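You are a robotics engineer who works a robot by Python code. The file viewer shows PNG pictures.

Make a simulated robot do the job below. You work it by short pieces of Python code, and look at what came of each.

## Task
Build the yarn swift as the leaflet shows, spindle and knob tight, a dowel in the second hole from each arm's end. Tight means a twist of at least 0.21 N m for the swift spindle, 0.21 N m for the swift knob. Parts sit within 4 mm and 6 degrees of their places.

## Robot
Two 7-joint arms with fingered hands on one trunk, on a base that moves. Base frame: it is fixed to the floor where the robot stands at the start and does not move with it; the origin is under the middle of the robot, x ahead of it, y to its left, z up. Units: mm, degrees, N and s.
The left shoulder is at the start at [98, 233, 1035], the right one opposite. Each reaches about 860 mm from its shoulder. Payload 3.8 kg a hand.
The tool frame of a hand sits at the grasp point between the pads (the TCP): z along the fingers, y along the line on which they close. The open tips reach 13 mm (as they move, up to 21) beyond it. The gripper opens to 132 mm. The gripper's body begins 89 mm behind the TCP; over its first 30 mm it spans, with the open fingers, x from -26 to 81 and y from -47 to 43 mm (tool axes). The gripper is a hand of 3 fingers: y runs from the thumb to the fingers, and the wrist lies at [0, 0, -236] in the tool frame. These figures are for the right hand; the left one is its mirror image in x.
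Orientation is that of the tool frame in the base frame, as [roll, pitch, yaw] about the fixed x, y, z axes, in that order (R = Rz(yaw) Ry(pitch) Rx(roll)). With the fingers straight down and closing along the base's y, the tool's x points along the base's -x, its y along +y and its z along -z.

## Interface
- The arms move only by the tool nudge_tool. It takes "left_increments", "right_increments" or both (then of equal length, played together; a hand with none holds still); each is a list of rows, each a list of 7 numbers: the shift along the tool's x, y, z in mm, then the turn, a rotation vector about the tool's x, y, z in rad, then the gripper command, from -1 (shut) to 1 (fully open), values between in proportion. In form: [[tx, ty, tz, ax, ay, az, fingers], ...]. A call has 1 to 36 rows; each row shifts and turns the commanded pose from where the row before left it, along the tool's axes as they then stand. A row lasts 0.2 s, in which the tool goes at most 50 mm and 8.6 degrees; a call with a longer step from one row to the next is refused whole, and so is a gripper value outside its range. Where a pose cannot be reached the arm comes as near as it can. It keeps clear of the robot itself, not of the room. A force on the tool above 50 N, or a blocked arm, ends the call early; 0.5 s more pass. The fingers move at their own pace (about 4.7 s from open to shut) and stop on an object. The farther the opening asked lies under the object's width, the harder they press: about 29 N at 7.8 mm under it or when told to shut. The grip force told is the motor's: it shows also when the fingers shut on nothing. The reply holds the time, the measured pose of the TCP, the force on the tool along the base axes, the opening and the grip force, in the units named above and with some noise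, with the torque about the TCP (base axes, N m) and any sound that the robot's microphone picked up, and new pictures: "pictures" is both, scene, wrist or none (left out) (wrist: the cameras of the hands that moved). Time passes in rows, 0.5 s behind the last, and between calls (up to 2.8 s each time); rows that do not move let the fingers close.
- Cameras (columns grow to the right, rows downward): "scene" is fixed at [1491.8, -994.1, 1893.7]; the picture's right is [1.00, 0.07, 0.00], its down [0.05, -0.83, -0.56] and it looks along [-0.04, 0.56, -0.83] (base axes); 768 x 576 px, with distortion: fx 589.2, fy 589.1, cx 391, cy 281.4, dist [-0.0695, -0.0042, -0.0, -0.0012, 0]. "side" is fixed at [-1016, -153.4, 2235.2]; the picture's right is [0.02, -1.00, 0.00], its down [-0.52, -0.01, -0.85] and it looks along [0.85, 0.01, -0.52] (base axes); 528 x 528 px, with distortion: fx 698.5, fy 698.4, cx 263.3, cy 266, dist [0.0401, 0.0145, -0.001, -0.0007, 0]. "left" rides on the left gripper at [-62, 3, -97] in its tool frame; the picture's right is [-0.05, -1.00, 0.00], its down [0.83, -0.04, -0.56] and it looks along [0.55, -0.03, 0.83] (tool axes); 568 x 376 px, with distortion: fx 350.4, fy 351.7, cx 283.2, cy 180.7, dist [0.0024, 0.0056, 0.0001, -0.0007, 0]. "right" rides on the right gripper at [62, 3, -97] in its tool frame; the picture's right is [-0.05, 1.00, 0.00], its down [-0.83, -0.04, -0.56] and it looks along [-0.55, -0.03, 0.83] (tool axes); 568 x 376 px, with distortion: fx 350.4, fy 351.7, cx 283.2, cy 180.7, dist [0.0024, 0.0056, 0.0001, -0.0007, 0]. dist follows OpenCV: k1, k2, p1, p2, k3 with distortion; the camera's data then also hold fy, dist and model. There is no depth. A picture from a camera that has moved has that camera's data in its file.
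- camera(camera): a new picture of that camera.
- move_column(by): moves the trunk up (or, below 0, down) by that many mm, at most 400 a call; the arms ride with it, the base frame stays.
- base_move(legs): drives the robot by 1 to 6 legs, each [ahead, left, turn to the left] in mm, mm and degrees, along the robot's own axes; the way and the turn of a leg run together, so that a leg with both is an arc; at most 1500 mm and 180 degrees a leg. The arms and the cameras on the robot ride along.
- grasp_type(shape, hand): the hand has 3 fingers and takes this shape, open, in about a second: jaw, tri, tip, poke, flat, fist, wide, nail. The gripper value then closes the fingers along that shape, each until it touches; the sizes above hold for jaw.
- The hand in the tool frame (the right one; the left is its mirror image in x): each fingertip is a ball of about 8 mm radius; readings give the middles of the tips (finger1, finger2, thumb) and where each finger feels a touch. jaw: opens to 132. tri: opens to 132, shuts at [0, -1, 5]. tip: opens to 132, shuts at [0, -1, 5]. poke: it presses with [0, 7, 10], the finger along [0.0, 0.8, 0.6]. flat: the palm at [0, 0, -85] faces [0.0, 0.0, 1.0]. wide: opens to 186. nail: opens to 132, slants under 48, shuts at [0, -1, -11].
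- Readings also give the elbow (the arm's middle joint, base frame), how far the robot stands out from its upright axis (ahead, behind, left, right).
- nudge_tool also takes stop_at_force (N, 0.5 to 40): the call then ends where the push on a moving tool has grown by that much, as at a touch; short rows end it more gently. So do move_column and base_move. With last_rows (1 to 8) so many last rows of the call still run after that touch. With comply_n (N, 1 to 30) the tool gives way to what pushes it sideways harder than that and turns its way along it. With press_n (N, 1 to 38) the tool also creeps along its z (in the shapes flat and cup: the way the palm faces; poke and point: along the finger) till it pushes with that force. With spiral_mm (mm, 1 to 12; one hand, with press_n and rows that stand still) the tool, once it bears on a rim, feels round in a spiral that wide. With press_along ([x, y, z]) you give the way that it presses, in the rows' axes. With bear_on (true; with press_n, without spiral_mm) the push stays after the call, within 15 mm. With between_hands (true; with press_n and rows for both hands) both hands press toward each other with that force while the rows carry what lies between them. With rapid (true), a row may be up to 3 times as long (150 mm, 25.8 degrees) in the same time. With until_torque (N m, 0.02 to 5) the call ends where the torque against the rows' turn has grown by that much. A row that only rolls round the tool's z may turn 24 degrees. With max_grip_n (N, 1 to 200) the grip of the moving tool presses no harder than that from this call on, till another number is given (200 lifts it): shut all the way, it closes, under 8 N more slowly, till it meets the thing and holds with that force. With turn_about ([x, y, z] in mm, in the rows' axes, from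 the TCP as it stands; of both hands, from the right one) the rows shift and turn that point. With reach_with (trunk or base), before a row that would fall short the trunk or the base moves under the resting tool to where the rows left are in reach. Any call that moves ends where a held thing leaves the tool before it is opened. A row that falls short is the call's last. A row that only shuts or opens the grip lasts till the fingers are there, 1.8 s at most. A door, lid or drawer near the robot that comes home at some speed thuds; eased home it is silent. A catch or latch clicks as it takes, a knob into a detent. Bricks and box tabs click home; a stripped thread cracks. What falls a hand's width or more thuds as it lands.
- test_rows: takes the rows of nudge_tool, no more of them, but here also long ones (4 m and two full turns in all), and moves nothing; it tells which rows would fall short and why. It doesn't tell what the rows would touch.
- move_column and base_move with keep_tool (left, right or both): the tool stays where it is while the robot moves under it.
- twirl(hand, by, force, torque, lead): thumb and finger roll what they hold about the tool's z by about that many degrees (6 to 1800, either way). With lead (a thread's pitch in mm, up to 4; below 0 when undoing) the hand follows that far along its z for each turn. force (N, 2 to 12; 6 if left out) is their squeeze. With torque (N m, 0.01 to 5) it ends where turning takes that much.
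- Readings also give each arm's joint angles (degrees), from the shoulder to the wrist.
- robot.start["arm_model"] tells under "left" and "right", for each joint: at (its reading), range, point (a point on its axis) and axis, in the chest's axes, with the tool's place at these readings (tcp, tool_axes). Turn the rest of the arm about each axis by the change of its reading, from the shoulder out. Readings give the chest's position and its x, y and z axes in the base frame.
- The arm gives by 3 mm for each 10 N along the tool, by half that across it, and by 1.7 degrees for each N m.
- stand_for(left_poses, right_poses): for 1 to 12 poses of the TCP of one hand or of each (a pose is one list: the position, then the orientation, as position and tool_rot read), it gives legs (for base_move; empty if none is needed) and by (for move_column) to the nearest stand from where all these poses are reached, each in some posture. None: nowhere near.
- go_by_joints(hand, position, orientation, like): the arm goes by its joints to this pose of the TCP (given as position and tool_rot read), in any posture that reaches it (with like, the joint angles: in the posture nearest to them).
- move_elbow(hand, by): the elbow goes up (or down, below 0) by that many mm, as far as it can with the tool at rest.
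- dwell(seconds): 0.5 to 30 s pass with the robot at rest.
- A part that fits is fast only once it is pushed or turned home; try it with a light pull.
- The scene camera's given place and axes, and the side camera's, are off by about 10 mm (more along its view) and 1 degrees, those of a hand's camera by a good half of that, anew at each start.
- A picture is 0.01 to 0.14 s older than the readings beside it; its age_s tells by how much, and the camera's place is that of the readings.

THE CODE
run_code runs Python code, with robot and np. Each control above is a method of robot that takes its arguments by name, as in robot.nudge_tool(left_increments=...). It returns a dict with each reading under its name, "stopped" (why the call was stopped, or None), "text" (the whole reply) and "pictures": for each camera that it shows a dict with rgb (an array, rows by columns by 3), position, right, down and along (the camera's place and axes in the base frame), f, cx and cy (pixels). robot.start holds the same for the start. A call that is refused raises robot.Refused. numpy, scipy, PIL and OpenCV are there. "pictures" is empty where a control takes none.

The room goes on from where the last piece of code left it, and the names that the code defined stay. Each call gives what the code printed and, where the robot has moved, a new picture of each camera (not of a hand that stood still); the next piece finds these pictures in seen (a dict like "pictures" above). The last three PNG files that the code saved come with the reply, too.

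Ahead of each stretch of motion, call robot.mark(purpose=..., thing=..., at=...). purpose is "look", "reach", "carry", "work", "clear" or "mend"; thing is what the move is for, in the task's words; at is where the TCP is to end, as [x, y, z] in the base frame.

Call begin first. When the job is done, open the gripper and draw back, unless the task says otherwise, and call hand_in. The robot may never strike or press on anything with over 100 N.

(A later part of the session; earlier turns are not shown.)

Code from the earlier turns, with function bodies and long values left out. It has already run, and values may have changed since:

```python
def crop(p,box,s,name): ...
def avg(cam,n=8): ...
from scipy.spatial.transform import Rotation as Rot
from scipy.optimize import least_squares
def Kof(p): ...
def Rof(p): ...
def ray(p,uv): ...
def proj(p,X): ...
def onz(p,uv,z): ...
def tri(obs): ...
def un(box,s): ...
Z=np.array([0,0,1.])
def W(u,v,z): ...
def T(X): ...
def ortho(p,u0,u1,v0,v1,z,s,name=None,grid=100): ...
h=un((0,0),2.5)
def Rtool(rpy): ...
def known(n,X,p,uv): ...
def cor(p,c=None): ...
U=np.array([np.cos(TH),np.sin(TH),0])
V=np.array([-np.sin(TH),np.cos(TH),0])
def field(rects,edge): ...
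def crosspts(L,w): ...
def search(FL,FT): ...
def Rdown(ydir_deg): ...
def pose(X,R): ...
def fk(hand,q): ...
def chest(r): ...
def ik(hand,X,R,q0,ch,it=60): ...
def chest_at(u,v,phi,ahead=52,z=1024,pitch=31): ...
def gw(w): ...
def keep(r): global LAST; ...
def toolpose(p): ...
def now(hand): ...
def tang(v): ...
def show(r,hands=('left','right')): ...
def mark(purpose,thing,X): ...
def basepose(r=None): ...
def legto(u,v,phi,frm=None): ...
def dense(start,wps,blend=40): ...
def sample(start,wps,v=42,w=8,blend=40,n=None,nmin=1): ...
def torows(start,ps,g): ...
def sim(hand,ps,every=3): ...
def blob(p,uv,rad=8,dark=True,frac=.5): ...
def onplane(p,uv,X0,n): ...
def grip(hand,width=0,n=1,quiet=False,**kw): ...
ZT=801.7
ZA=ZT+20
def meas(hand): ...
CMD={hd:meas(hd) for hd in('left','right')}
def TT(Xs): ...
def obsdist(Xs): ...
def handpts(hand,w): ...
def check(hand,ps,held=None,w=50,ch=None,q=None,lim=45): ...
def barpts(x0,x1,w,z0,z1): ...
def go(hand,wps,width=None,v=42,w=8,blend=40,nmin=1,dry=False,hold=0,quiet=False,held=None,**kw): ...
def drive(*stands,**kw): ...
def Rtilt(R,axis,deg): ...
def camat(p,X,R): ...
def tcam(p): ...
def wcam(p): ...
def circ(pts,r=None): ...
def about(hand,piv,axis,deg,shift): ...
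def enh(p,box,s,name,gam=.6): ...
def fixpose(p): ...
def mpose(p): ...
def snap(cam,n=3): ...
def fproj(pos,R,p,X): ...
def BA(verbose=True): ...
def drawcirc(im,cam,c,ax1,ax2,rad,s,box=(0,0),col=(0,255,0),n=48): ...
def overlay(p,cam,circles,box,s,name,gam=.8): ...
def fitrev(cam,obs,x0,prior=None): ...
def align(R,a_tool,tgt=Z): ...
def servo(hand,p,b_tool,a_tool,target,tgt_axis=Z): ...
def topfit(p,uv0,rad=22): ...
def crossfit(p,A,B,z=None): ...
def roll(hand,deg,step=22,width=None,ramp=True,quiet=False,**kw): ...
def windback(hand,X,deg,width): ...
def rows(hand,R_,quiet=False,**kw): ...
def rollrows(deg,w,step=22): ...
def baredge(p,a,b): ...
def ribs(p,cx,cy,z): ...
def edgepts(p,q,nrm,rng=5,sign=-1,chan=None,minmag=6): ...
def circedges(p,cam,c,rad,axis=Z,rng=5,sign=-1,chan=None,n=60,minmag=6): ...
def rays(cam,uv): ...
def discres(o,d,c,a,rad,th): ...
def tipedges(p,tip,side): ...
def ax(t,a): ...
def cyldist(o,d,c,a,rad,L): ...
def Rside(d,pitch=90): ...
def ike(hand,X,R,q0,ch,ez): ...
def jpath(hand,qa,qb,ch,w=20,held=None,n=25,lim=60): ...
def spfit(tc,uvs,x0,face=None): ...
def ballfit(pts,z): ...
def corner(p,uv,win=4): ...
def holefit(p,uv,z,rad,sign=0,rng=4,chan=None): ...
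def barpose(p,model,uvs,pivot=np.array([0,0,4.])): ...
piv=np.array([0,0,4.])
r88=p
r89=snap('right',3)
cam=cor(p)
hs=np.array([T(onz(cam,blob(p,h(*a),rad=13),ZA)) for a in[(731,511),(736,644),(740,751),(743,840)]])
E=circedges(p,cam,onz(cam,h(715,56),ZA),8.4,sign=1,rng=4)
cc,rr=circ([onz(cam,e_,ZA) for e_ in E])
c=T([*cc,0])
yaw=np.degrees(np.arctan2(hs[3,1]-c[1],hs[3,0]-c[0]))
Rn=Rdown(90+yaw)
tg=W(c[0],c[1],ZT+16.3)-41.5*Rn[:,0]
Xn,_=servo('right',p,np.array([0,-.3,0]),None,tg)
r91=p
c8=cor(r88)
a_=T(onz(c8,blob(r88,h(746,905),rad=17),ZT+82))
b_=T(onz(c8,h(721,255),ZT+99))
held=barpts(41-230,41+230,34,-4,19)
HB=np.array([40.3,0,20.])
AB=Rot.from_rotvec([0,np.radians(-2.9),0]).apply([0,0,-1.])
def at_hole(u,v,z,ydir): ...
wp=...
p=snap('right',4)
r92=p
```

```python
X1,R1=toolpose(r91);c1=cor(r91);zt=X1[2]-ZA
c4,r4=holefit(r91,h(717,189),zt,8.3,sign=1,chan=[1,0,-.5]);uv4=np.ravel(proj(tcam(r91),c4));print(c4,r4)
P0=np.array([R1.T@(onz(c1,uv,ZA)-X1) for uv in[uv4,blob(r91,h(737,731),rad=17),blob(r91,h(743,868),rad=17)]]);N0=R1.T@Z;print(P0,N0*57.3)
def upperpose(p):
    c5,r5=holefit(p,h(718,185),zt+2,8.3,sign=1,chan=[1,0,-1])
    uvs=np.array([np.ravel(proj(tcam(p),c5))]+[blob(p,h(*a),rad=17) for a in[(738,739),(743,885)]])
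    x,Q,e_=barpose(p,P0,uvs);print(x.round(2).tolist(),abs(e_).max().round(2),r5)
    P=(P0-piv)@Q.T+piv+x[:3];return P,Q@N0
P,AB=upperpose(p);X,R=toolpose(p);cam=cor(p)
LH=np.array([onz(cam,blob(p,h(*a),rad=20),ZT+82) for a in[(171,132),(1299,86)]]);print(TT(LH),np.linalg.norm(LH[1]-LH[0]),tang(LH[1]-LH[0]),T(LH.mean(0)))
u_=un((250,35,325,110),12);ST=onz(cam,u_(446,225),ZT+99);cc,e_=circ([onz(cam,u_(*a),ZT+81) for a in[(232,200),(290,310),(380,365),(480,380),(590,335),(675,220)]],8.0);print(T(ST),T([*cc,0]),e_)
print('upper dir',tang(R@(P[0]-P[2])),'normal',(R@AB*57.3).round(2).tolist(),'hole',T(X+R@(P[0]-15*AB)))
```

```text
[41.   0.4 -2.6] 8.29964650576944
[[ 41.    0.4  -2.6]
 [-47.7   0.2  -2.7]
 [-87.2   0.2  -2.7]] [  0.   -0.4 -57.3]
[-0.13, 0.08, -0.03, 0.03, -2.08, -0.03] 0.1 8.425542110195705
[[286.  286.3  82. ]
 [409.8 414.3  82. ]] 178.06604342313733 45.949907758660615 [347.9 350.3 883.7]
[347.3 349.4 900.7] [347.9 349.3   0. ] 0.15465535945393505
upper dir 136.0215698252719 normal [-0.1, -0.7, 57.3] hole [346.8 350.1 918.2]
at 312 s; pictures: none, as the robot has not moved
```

```python
HB=P[0]-10*AB
Xn,Rn=servo('right',p,HB,AB,W(347.8,349.6,ZT+85))
r=go('right',[(Xn+18*Z,Rn),(Xn,Rn)],v=9,w=1,blend=8)
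p=snap('right',4);r93=p;crop(p,(0,0,568,376),2.5,'a.png');crop(p,(200,0,375,150),7,'b.png')
```

```text
t 313.5 stopped: None
  right T [377.6 320.6 894.1] cam [378.3 319.8 894.3] ydir 46.0 tilt 2.5 F [-0.7  0.3  0.7] Q [-0.01, 0.09, -0.01] w 29.2 gf 28.8 
     q [108.0, 42.6, -71.6, 92.1, 90.4, -89.2, 117.1] elbow [ 666.3  199.6 1123.1] tips [[12.8, 23.5, 4.7], [-12.0, 23.0, 5.6], [0.8, -22.4, 2.6]]
  base [ 353.9 -193.8] phi 90.0 chest [ 349.6 -162.3 1105.8] [-405.0, 77.0]
   {'right_touch': [[13.1, 17.7, 4.9], [-12.5, 18.4, 4.9], [0.0, -15.9, 3.1]], "right joints allow a turn about the tool's z of": [50.0, -280.0]}
   target [378.2 320.2 894. ] meas [377.9 320.2 894.2]
at 313 s; pictures: scene, right, side, a.png, b.png
```

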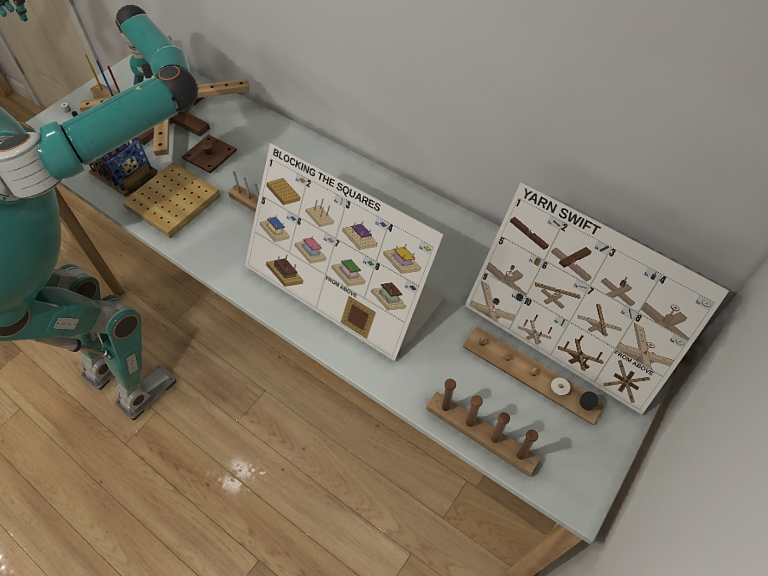

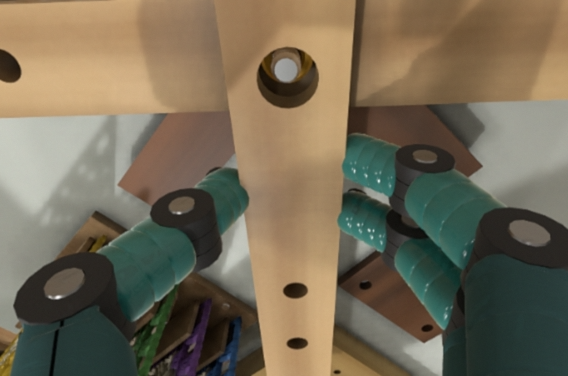

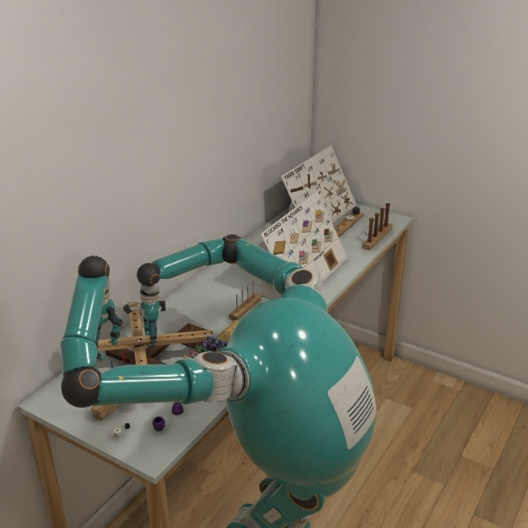

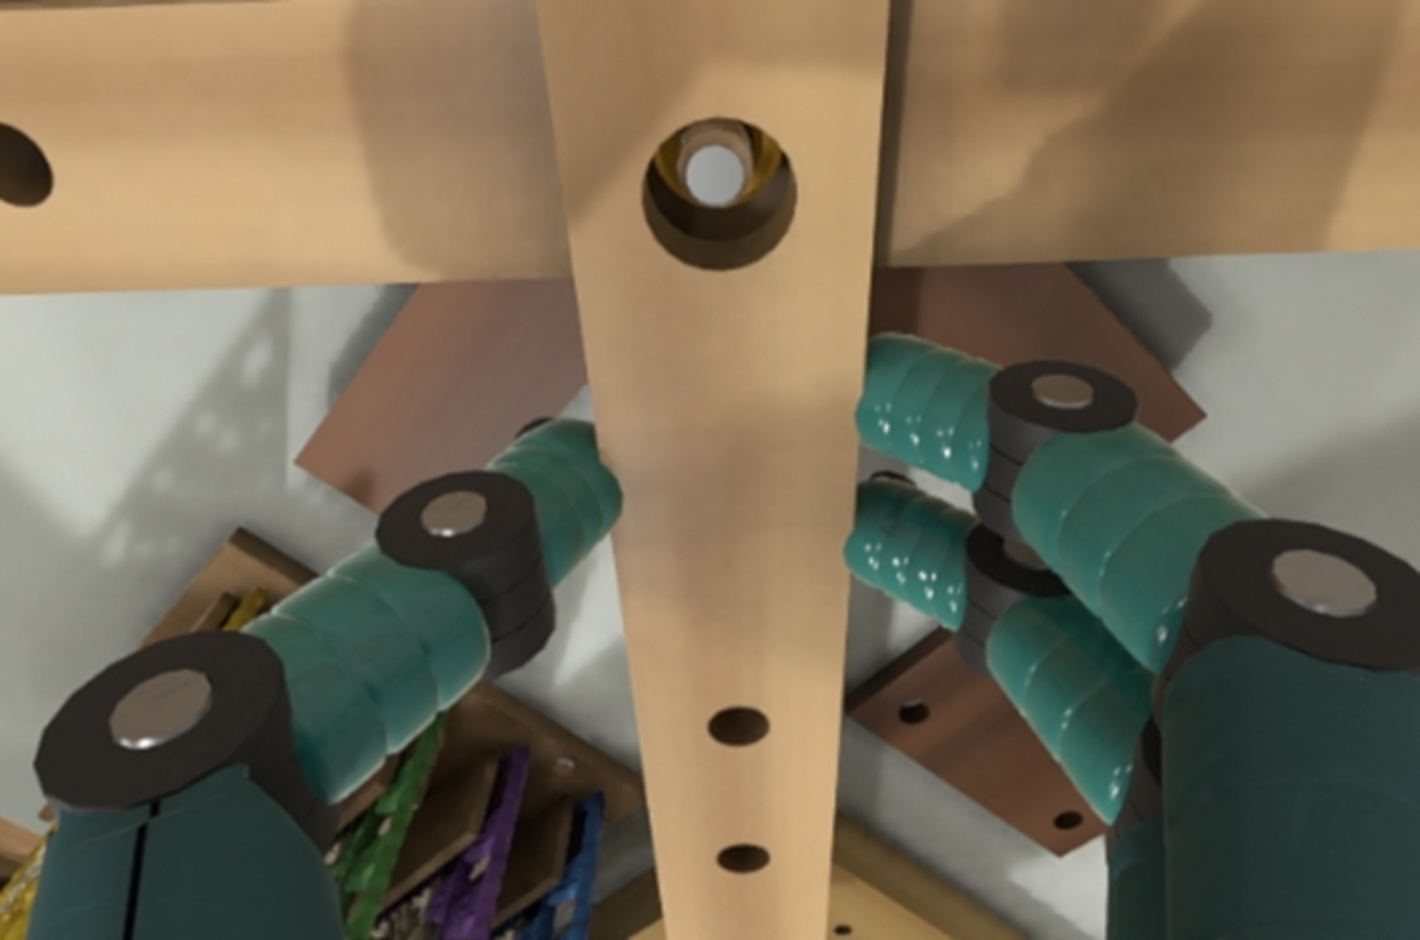

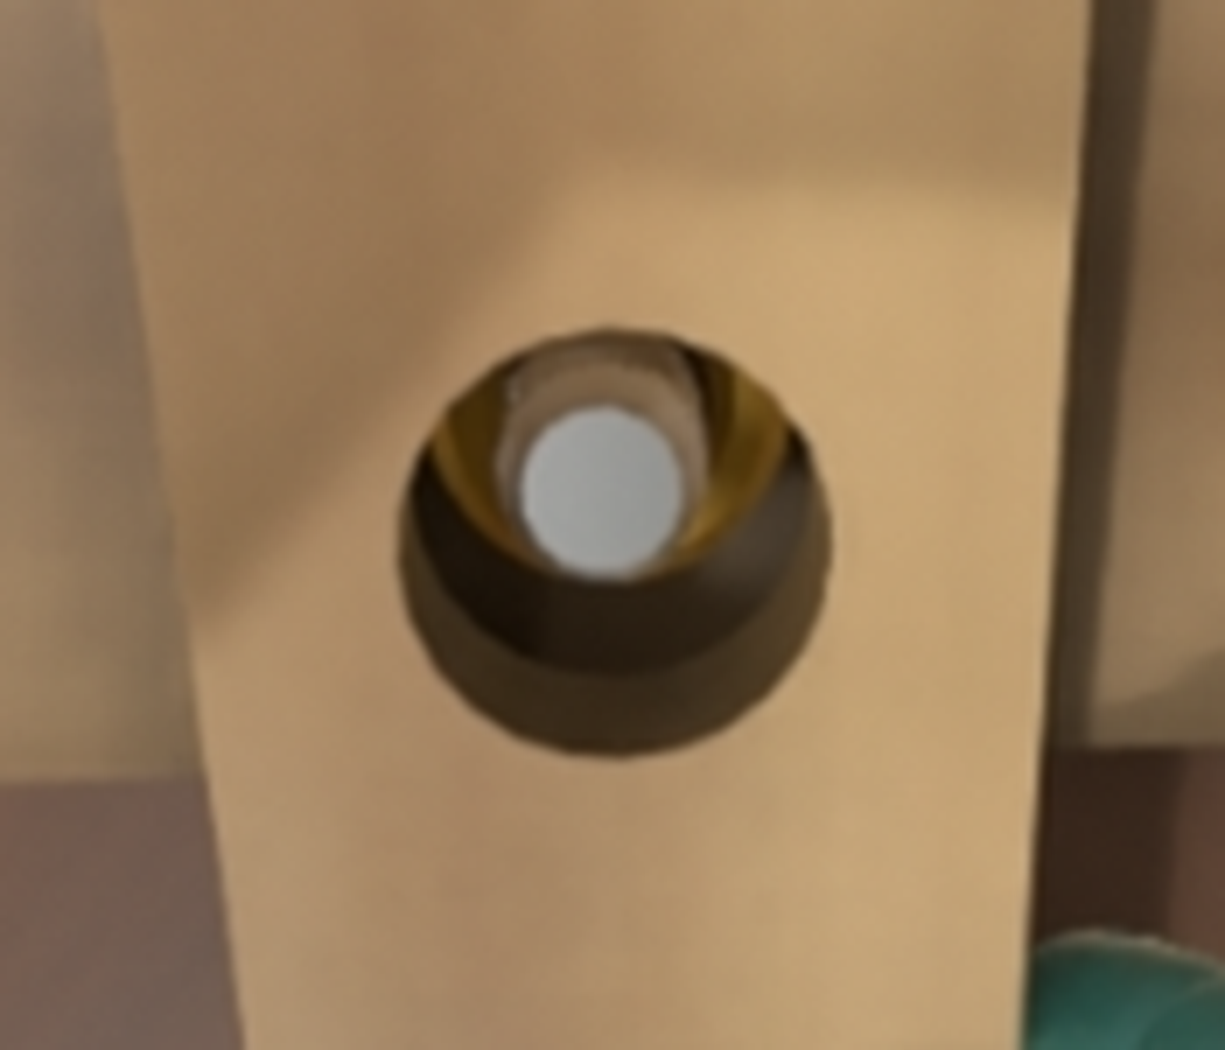

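```python
def upperpose(p,a0,a1,a2):
    c5,r5=holefit(p,h(*a0),zt,8.3,sign=1,chan=[1,0,-1])
    uvs=np.array([np.ravel(proj(tcam(p),c5))]+[blob(p,h(*a),rad=17) for a in[a1,a2]])
    x,Q,e_=barpose(p,P0,uvs);print(x.round(2).tolist(),abs(e_).max().round(2),r5)
    P=(P0-piv)@Q.T+piv+x[:3];return P,Q@N0
P,AB=upperpose(p,(720,193),(738,726),(743,858));X,R=toolpose(p);cam=cor(p)
print('upper dir',tang(R@(P[0]-P[2])),'normal',(R@AB*57.3).round(2).tolist(),'hole top',TT(X+R@P[0]))
u_=un((200,0,375,150),7);ST=onz(cam,u_(602,494),ZT+99);print('stud',T(ST))
cc,e_=circ([onz(cam,u_(*a),ZT+81) for a in[(432,450),(470,520),(530,567),(690,565),(755,505),(785,430)]],8.0);print('spacer',T([*cc,0]),e_)
for hh in (84,86,88,90):
    cc,rr=circ([onz(cam,u_(*a),ZT+hh) for a in[(412,500),(450,590),(530,657),(615,676),(700,655),(780,575),(810,490)]]);print('ceil',hh,T([*cc,0]),rr)
ex=np.cos(np.radians(136))*U+np.sin(np.radians(136))*V;ey=np.cos(np.radians(46))*U+np.sin(np.radians(46))*V
def loc(Pw,S): d=Pw-S;return np.array([d@ex,d@ey]).round(2).tolist()
print('now  ',[loc(onz(cam,h(*a),ZT+82),ST) for a in[(5,295),(565,277),(900,267),(1415,250),(10,12),(230,3)]])
c2=cor(r92);S2=onz(c2,un((250,35,325,110),12)(446,225),ZT+99)
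print('befor',[loc(onz(c2,h(*a),ZT+82),S2) for a in[(5,244),(565,225),(880,213),(1415,191),(10,17),(400,3)]])
crop(snap('scene',4),(60,30,280,200),6,'a.png');crop(snap('side',4),(80,270,240,400),8,'b.png')
```

```text
[0.05, 0.2, -0.02, 0.07, 1.41, -0.01] 0.1 8.373310160361637
upper dir 135.9318926262403 normal [0.83, -3.76, 57.17] hole top [[349.1 348.9  97.9]]
stud [347.  350.4 900.7]
spacer [347.5 350.1   0. ] 0.04749517947499449
ceil 84 [349.4 348.4   0. ] 8.652562696684958
ceil 86 [349.  348.7   0. ] 8.493272903159918
ceil 88 [348.7 349.1   0. ] 8.333983109606008
ceil 90 [348.4 349.4   0. ] 8.174693316035778
now   [[-16.11, -95.78], [-16.42, -20.51], [-16.77, 23.49], [-17.16, 89.09], [17.05, -79.44], [17.06, -54.22]]
befor [[-16.71, -122.98], [-17.01, -26.5], [-17.05, 26.61], [-17.0, 113.92], [17.47, -106.12], [17.21, -46.95]]
at 313 s; pictures: a.png, b.png
```

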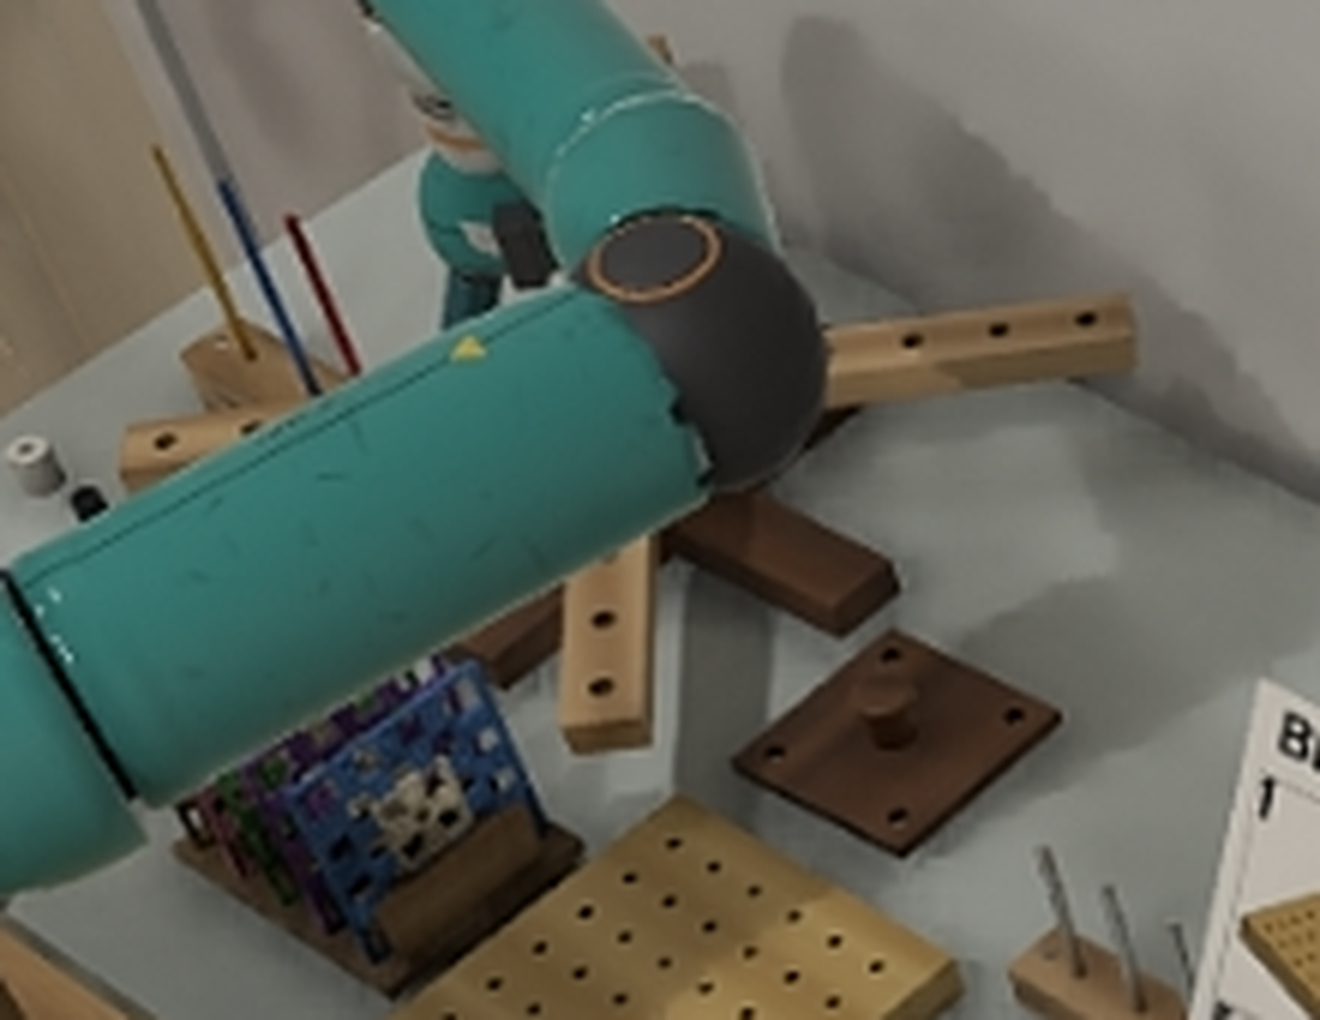

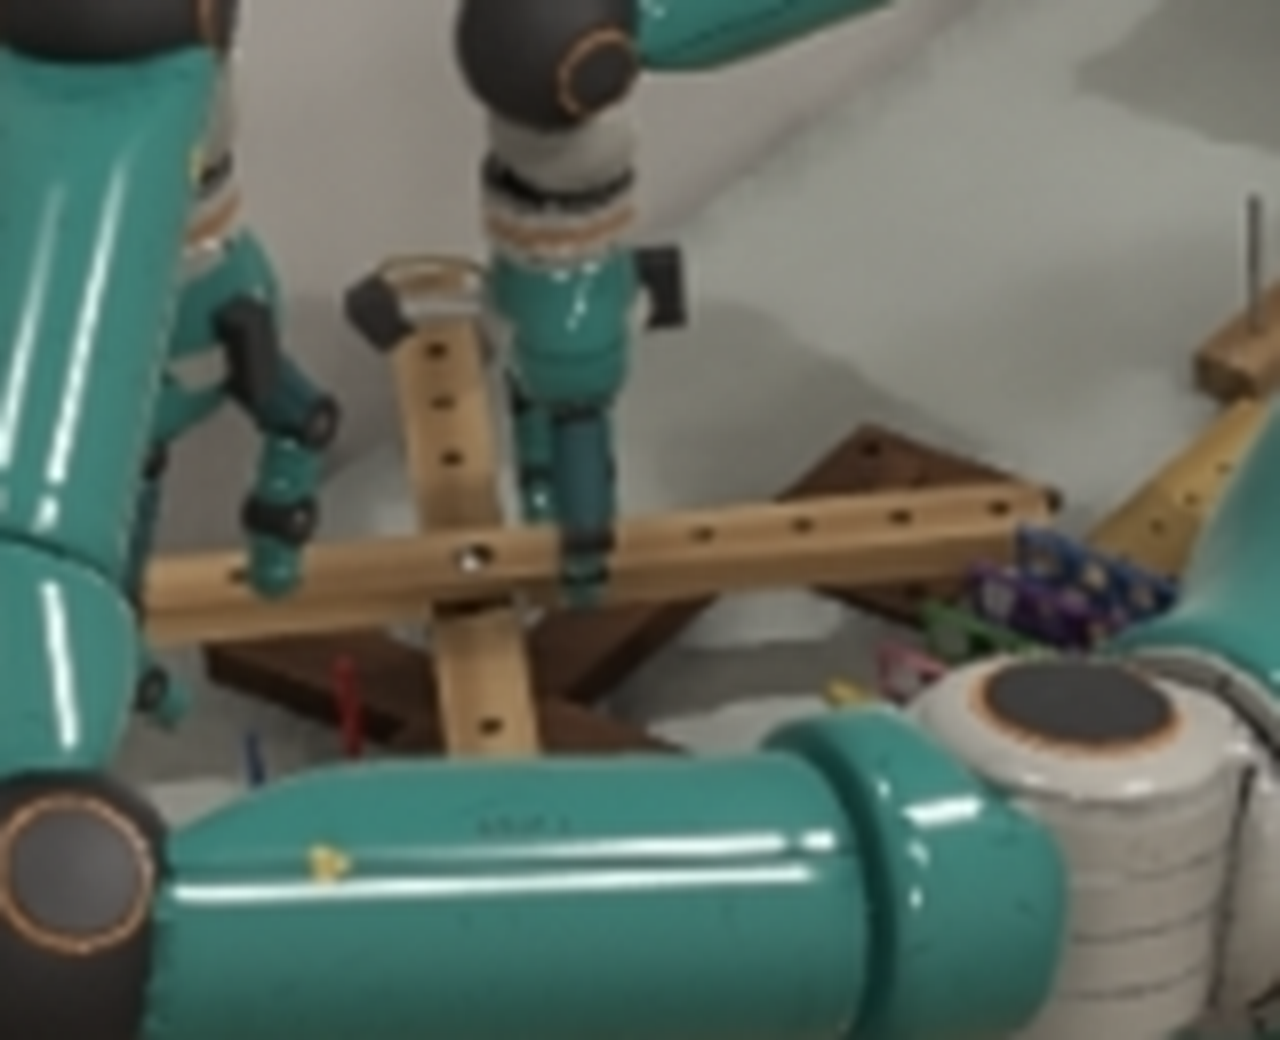

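```python
print(TT(X+R@HB))
Xn,Rn=servo('right',p,HB,None,W(347.45,350.25,ZT+85.5));print(T(Xn)-T(CMD['right'][0]))
r=go('right',[(Xn,Rn)],v=1,hold=2)
p=snap('right',4);r94=p;crop(p,(0,0,568,376),2.5,'a.png');crop(p,(200,0,375,150),7,'b.png')
```

```text
[[348.8 349.   85.4]]
[-1.3  1.2  0.1]
t 314.8 stopped: None
  right T [377.  321.7 894.5] cam [377.5 321.1 894.5] ydir 46.1 tilt 2.2 F [ 0.7  0.3 -0.2] Q [-0.01, 0.08, 0.01] w 29.8 gf 28.8 
     q [108.2, 42.1, -71.6, 91.1, 90.7, -89.6, 116.6] elbow [ 659.1  201.2 1120.2] tips [[11.6, 22.1, 5.6], [-12.0, 23.0, 5.6], [0.8, -22.4, 2.6]]
  base [ 353.9 -193.8] phi 90.0 chest [ 349.7 -162.5 1105.8] [-405.0, 77.0]
   {'left_mean force': [-0.4, 0.2, 0.06], 'right_mean force': [-0.09, -0.74, 0.66], 'right_touch': [[12.3, 17.4, 4.8], [-11.7, 17.1, 4.8], [-0.9, -16.9, 3.2]], "right joints allow a turn about the tool's z of": [50.0, -280.0]}
   target [376.9 321.4 894. ] meas [377.3 321.4 894.5]
at 315 s; pictures: scene, side, a.png, b.png
```

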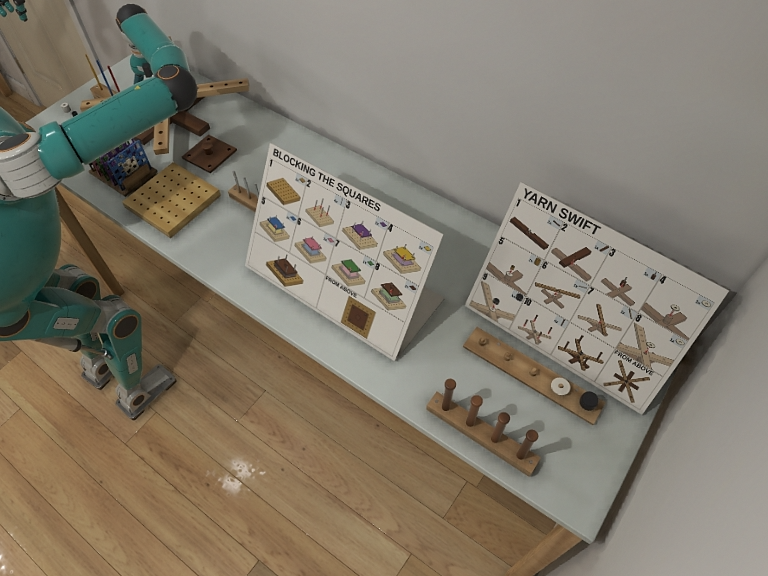

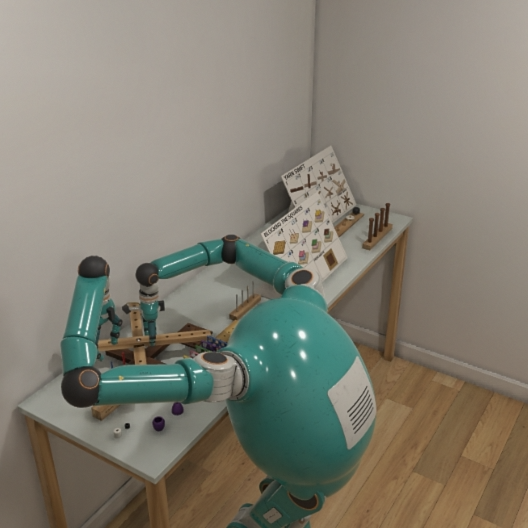

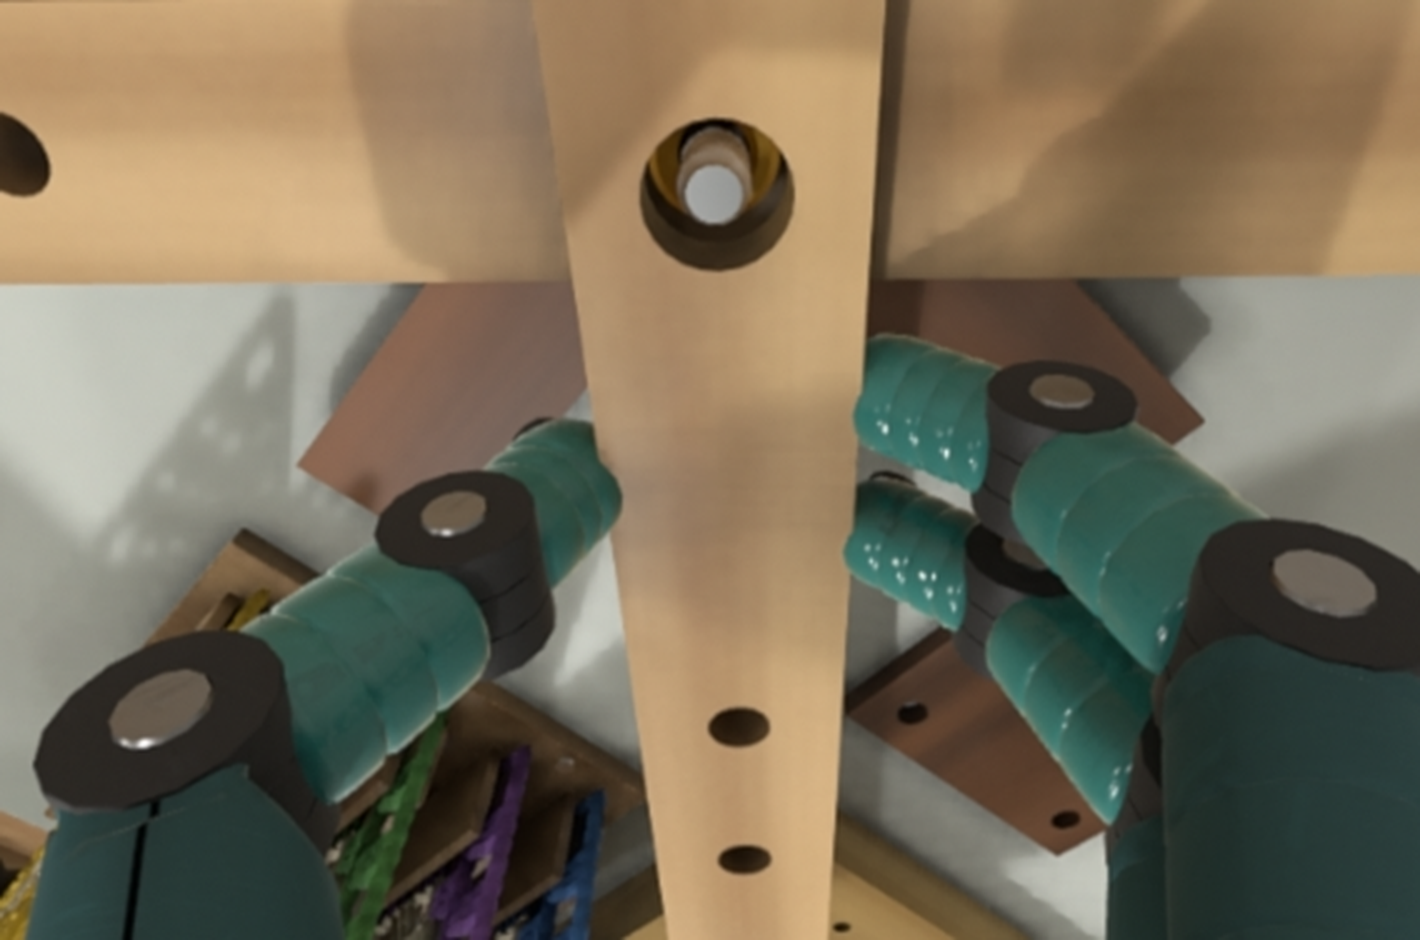

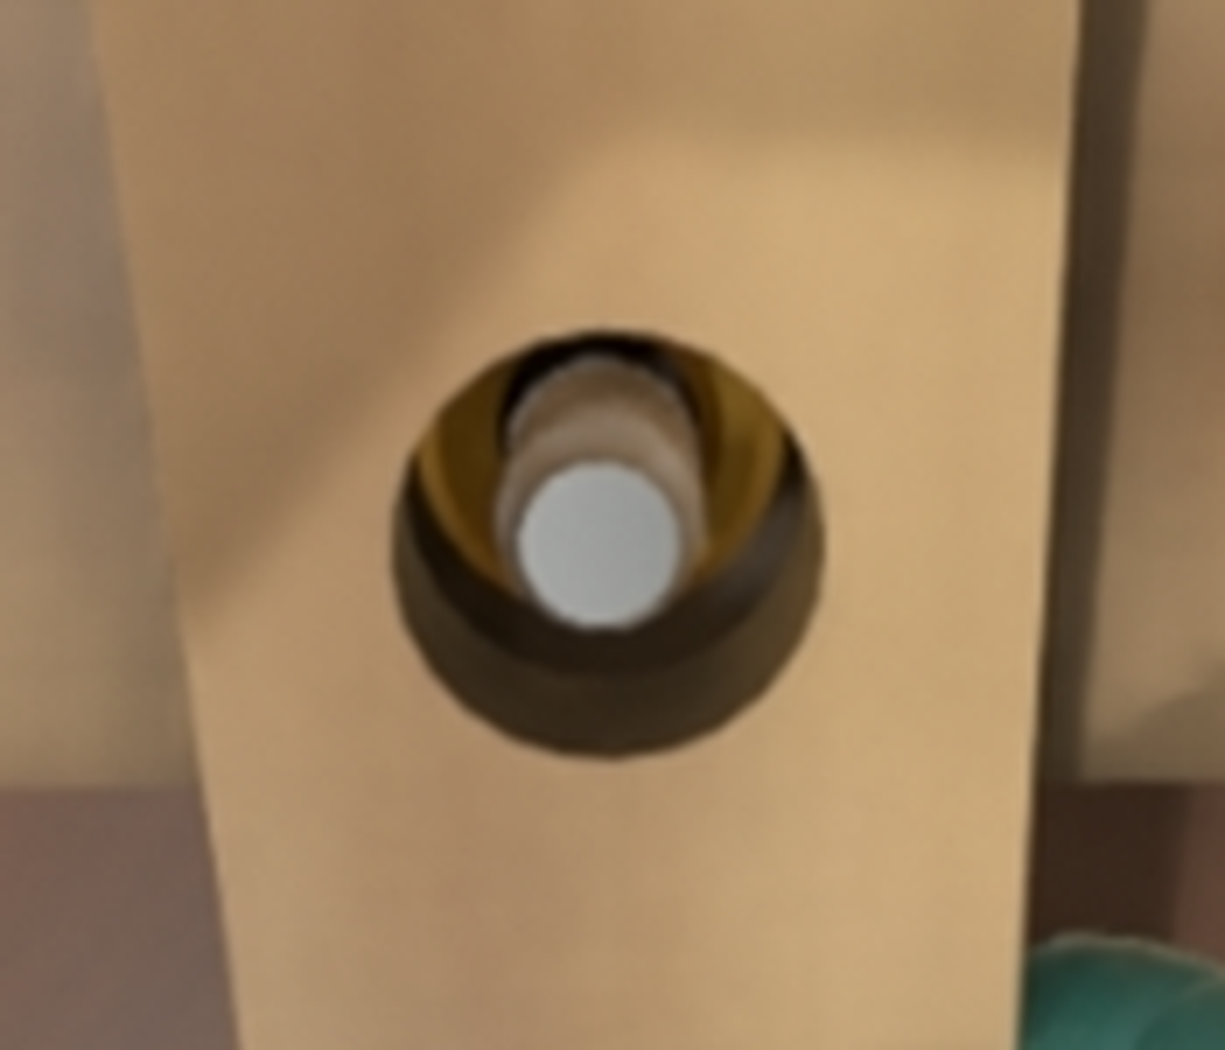

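```python
def lowerline(p,rowsy):
    cam=cor(p);q=np.array([(x_,np.interp(x_,[0,1420],rowsy)) for x_ in list(range(20,540,25))+list(range(900,1400,25))]);q=np.array([h(*a) for a in q])
    E=edgepts(p,q,np.tile([0,1.],(len(q),1)),4,0,[1,0,-1],2)[0];Pw=np.array([onz(cam,e_,ZT+81) for e_ in E]);t_=Pw@ey;d_=Pw@ex;m=t_.mean()
    s=least_squares(lambda k:k[0]+k[1]*(t_-m)-d_,[d_.mean(),0],loss='cauchy',f_scale=.1);return 46+np.degrees(np.arctan(s.x[1])),len(E)
print(lowerline(r92,[244,191]),lowerline(r93,[295,250]),lowerline(r94,[285,275]))
la=lowerline(r94,[285,275])[0]
P,AB=upperpose(p,(717,193),(739,727),(744,859));X,R=toolpose(p);ua=tang(R@(P[0]-P[2]));print(ua)
Xn,Rn=about('right',HB,Z,la+90-ua,5*Z+.3*ey)
r=go('right',[(CMD['right'][0]+4*Z,CMD['right'][1]),(Xn,Rn)],v=3,w=1.2,blend=1,hold=1)
p=snap('right',4);r95=p;crop(p,(0,0,568,376),2.5,'a.png');crop(p,(200,0,375,150),7,'b.png')
```

```text
(np.float64(45.91280111556211), 41) (np.float64(45.73648933378572), 41) (np.float64(44.363465932252275), 41)
[-0.06, 0.1, -0.03, 0.03, 1.31, -0.24] 0.08 8.330208777973587
136.2350677818172
t 316.1 stopped: None
  right T [375.9 320.3 898.3] cam [375.8 323.1 900.4] ydir 43.9 tilt 1.7 F [-0.   0.2 -1.8] Q [-0.06, -0.08, 0.01] w 29.6 gf 28.8 
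     q [108.6, 41.8, -71.4, 90.6, 91.1, -90.3, 118.6] elbow [ 659.1  200.5 1123.6] tips [[11.6, 22.1, 5.6], [-12.2, 21.9, 4.4], [0.8, -22.4, 2.6]]
  base [ 353.9 -193.8] phi 90.0 chest [ 349.6 -162.3 1105.7] [-405.0, 77.0]
   {'right_touch': [[11.9, 17.3, 5.3], [-12.0, 16.4, 5.3], [0.5, -16.8, 3.1]], "right joints allow a turn about the tool's z of": [50.0, -290.0]}
   target [376.2 320.7 899. ] meas [375.8 321.7 899.4]
at 316 s; pictures: scene, right, side, a.png, b.png
```

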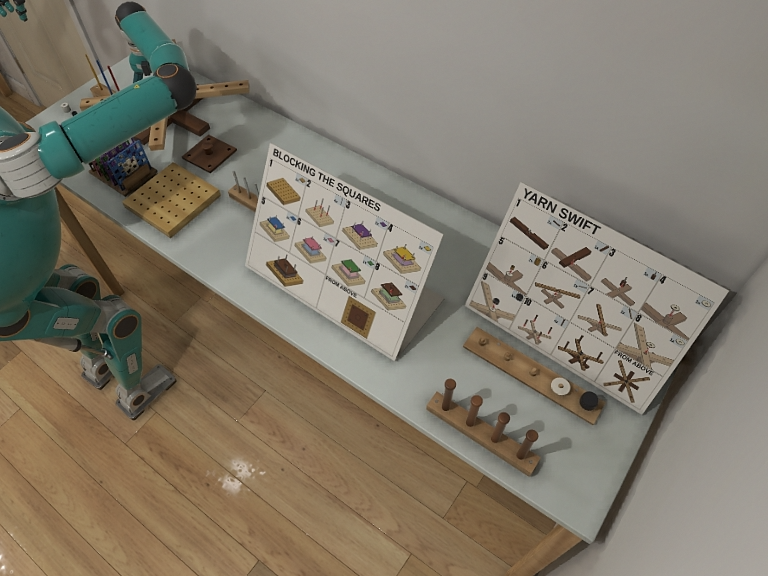

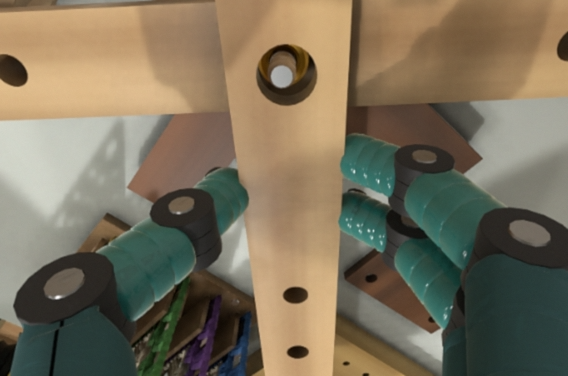

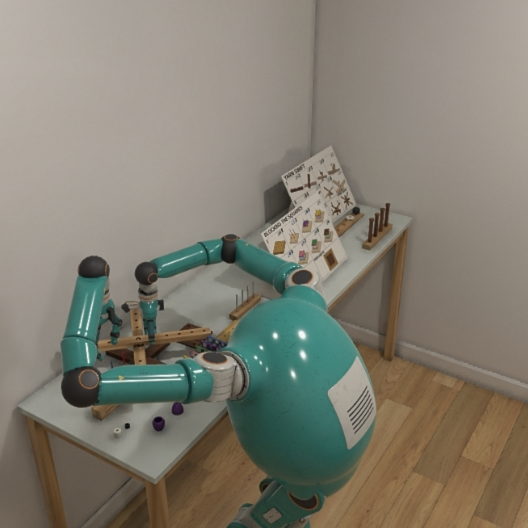

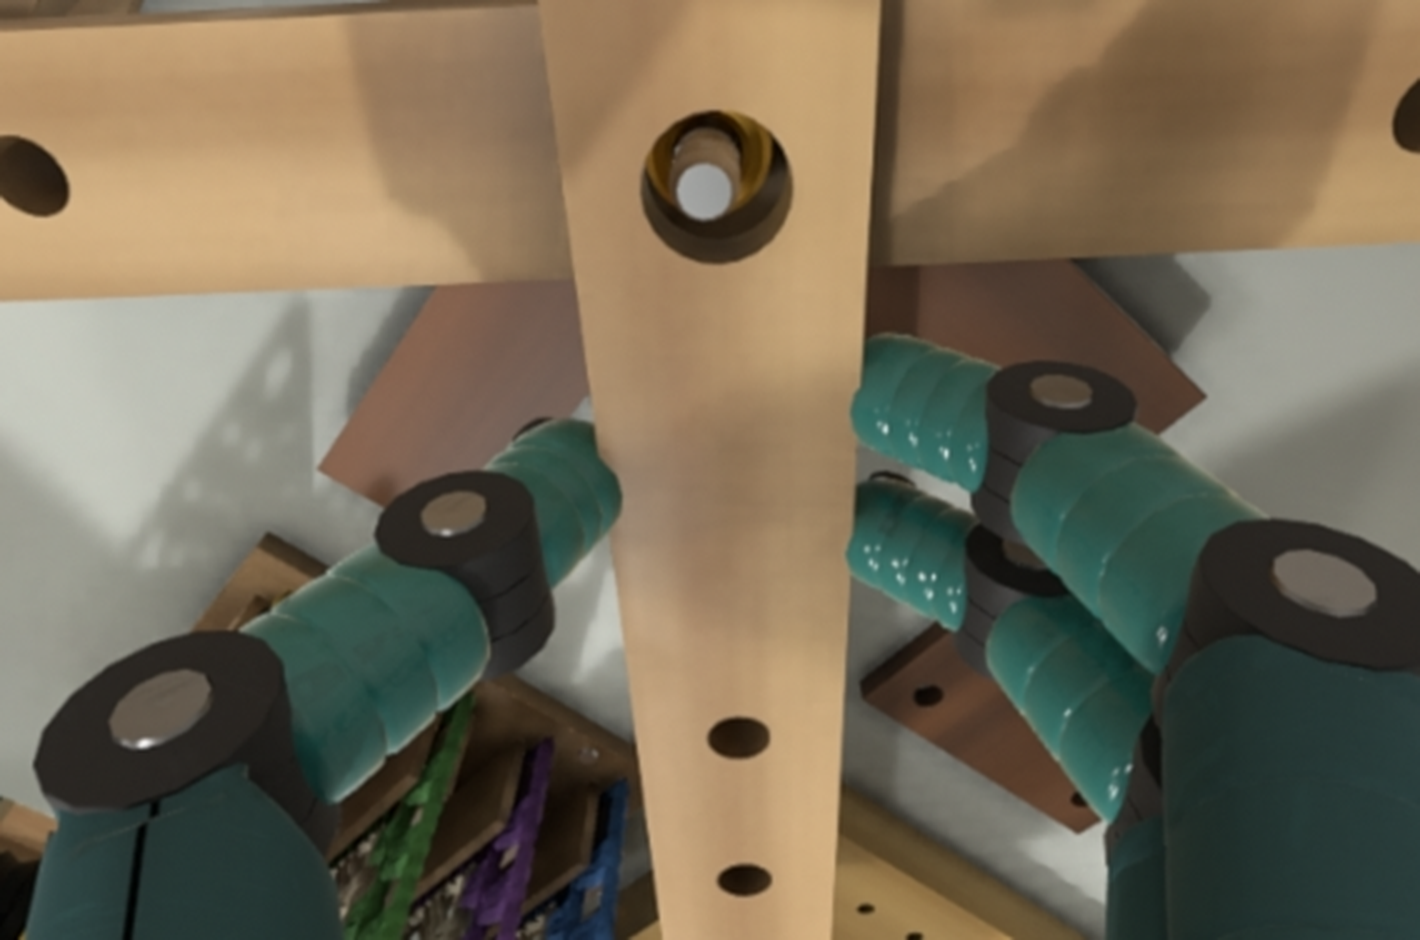

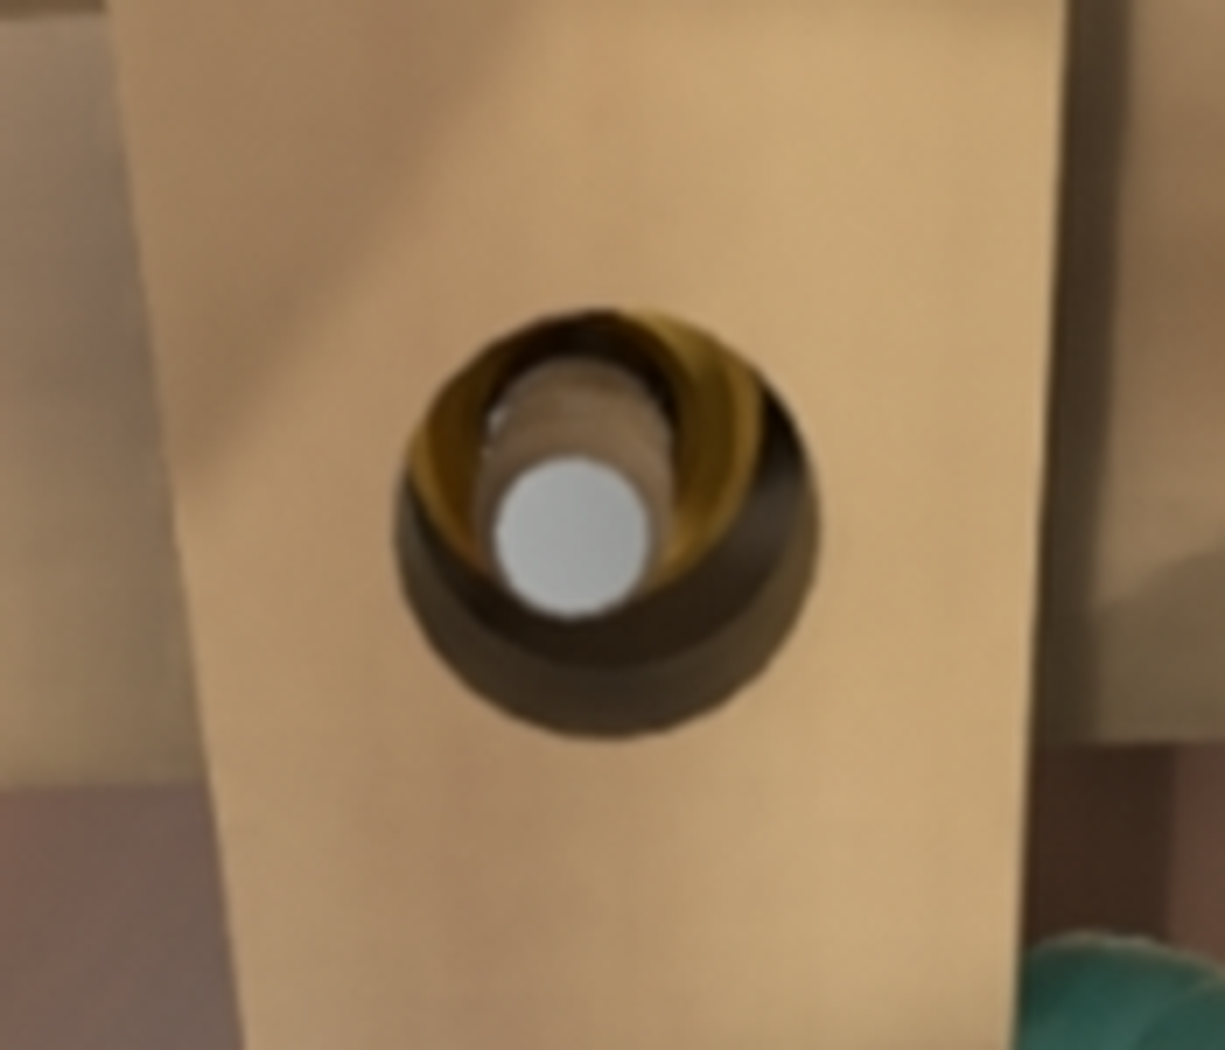

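```python
P,AB=upperpose(p,(717,186),(739,737),(744,880));X,R=toolpose(p);cam=cor(p);HB=P[0]-9.3*AB;Hw=X+R@HB
ex=np.cos(np.radians(134.2))*U+np.sin(np.radians(134.2))*V;ey=np.cos(np.radians(44.2))*U+np.sin(np.radians(44.2))*V
print('upper dir',tang(R@(P[0]-P[2])),'lower',lowerline(p,[300,243])[0]-1.8,'tilt',np.round([(R@AB)@ex*57.3,(R@AB)@ey*57.3],2),'ceil',TT(Hw))
u_=un((200,0,375,150),7);ST=onz(cam,u_(572,537),ZT+98.5);print('stud',loc(ST,Hw))
cc,e_=circ([onz(cam,u_(*a),ZT+81) for a in[(410,480),(440,542),(485,582),(670,578),(735,510),(762,420)]],8.0);print('spacer',loc(np.r_[cc,0],Hw),e_)
for hh in(80.5,82):
    print(hh,[loc(onz(cam,h(*a),ZT+hh),Hw) for a in[(5,300),(565,279),(900,266),(1415,243),(10,30),(530,5)]])
    cc,rr=circ([onz(cam,h(*a),ZT+hh) for a in[(15,135),(55,155),(69,190),(48,216),(10,205)]]);c2_,_=circ([onz(cam,h(*a),ZT+hh) for a in[(1415,84),(1398,105),(1393,125),(1400,145),(1415,151)]],rr);print(loc(np.r_[cc,0],Hw),loc(np.r_[c2_,0],Hw),rr)
```

```text
[-0.14, 0.06, -0.05, 0.02, -1.45, -0.19] 0.11 8.220990550732267
upper dir 134.03363058293425 lower 44.260706927896194 tilt [-0.2  0. ] ceil [[347.7 351.4  91.2]]
stud [-0.62, -1.43]
spacer [-0.89, -1.44] 0.4131854758625746
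80.5 [[-16.7, -102.27], [-16.88, -22.06], [-16.98, 24.49], [-16.8, 93.21], [17.25, -84.93], [17.25, -21.57]]
[0.18, -91.11] [0.43, 89.91] 5.345659836042252
82 [[-16.14, -100.93], [-16.32, -21.75], [-16.42, 24.19], [-16.24, 92.03], [17.37, -83.81], [17.37, -21.27]]
[0.53, -89.91] [0.77, 88.78] 5.276749582250608
at 316 s; pictures: none, as the robot has not moved
```

```python
Xn,Rn=about('right',HB,Z,0.2,.2*ex-1.1*ey)
r=go('right',[(Xn,Rn),(Xn-3*Z,Rn)],v=.9,blend=.1,stop_at_force=1.6)
p=snap('right',4);r96=p;crop(p,(0,0,568,376),2.5,'a.png');crop(p,(200,0,375,150),7,'b.png')
```

```text
t 317.9 stopped: None
  right T [373.8 320.6 895.6] cam [375.9 321.7 896. ] ydir 44.0 tilt 1.9 F [ 0.3 -0.2 -2. ] Q [-0.04, -0.03, 0.03] w 29.5 gf 29.3 
     q [108.4, 41.6, -71.5, 90.6, 90.9, -90.1, 118.8] elbow [ 658.7  198.6 1123.7] tips [[11.6, 22.1, 5.6], [-12.2, 21.9, 4.4], [0.8, -22.4, 2.6]]
  base [ 353.9 -193.8] phi 90.0 chest [ 349.5 -162.1 1105.7] [-405.0, 77.0]
   {'right_touch': [[12.4, 17.3, 4.6], [-12.2, 17.1, 4.8], [-0.4, -16.9, 2.6]], "right joints allow a turn about the tool's z of": [50.0, -290.0]}
   target [375.4 320.2 896. ] meas [374.9 321.1 895.8]
at 318 s; pictures: scene, right, side, a.png, b.png
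```

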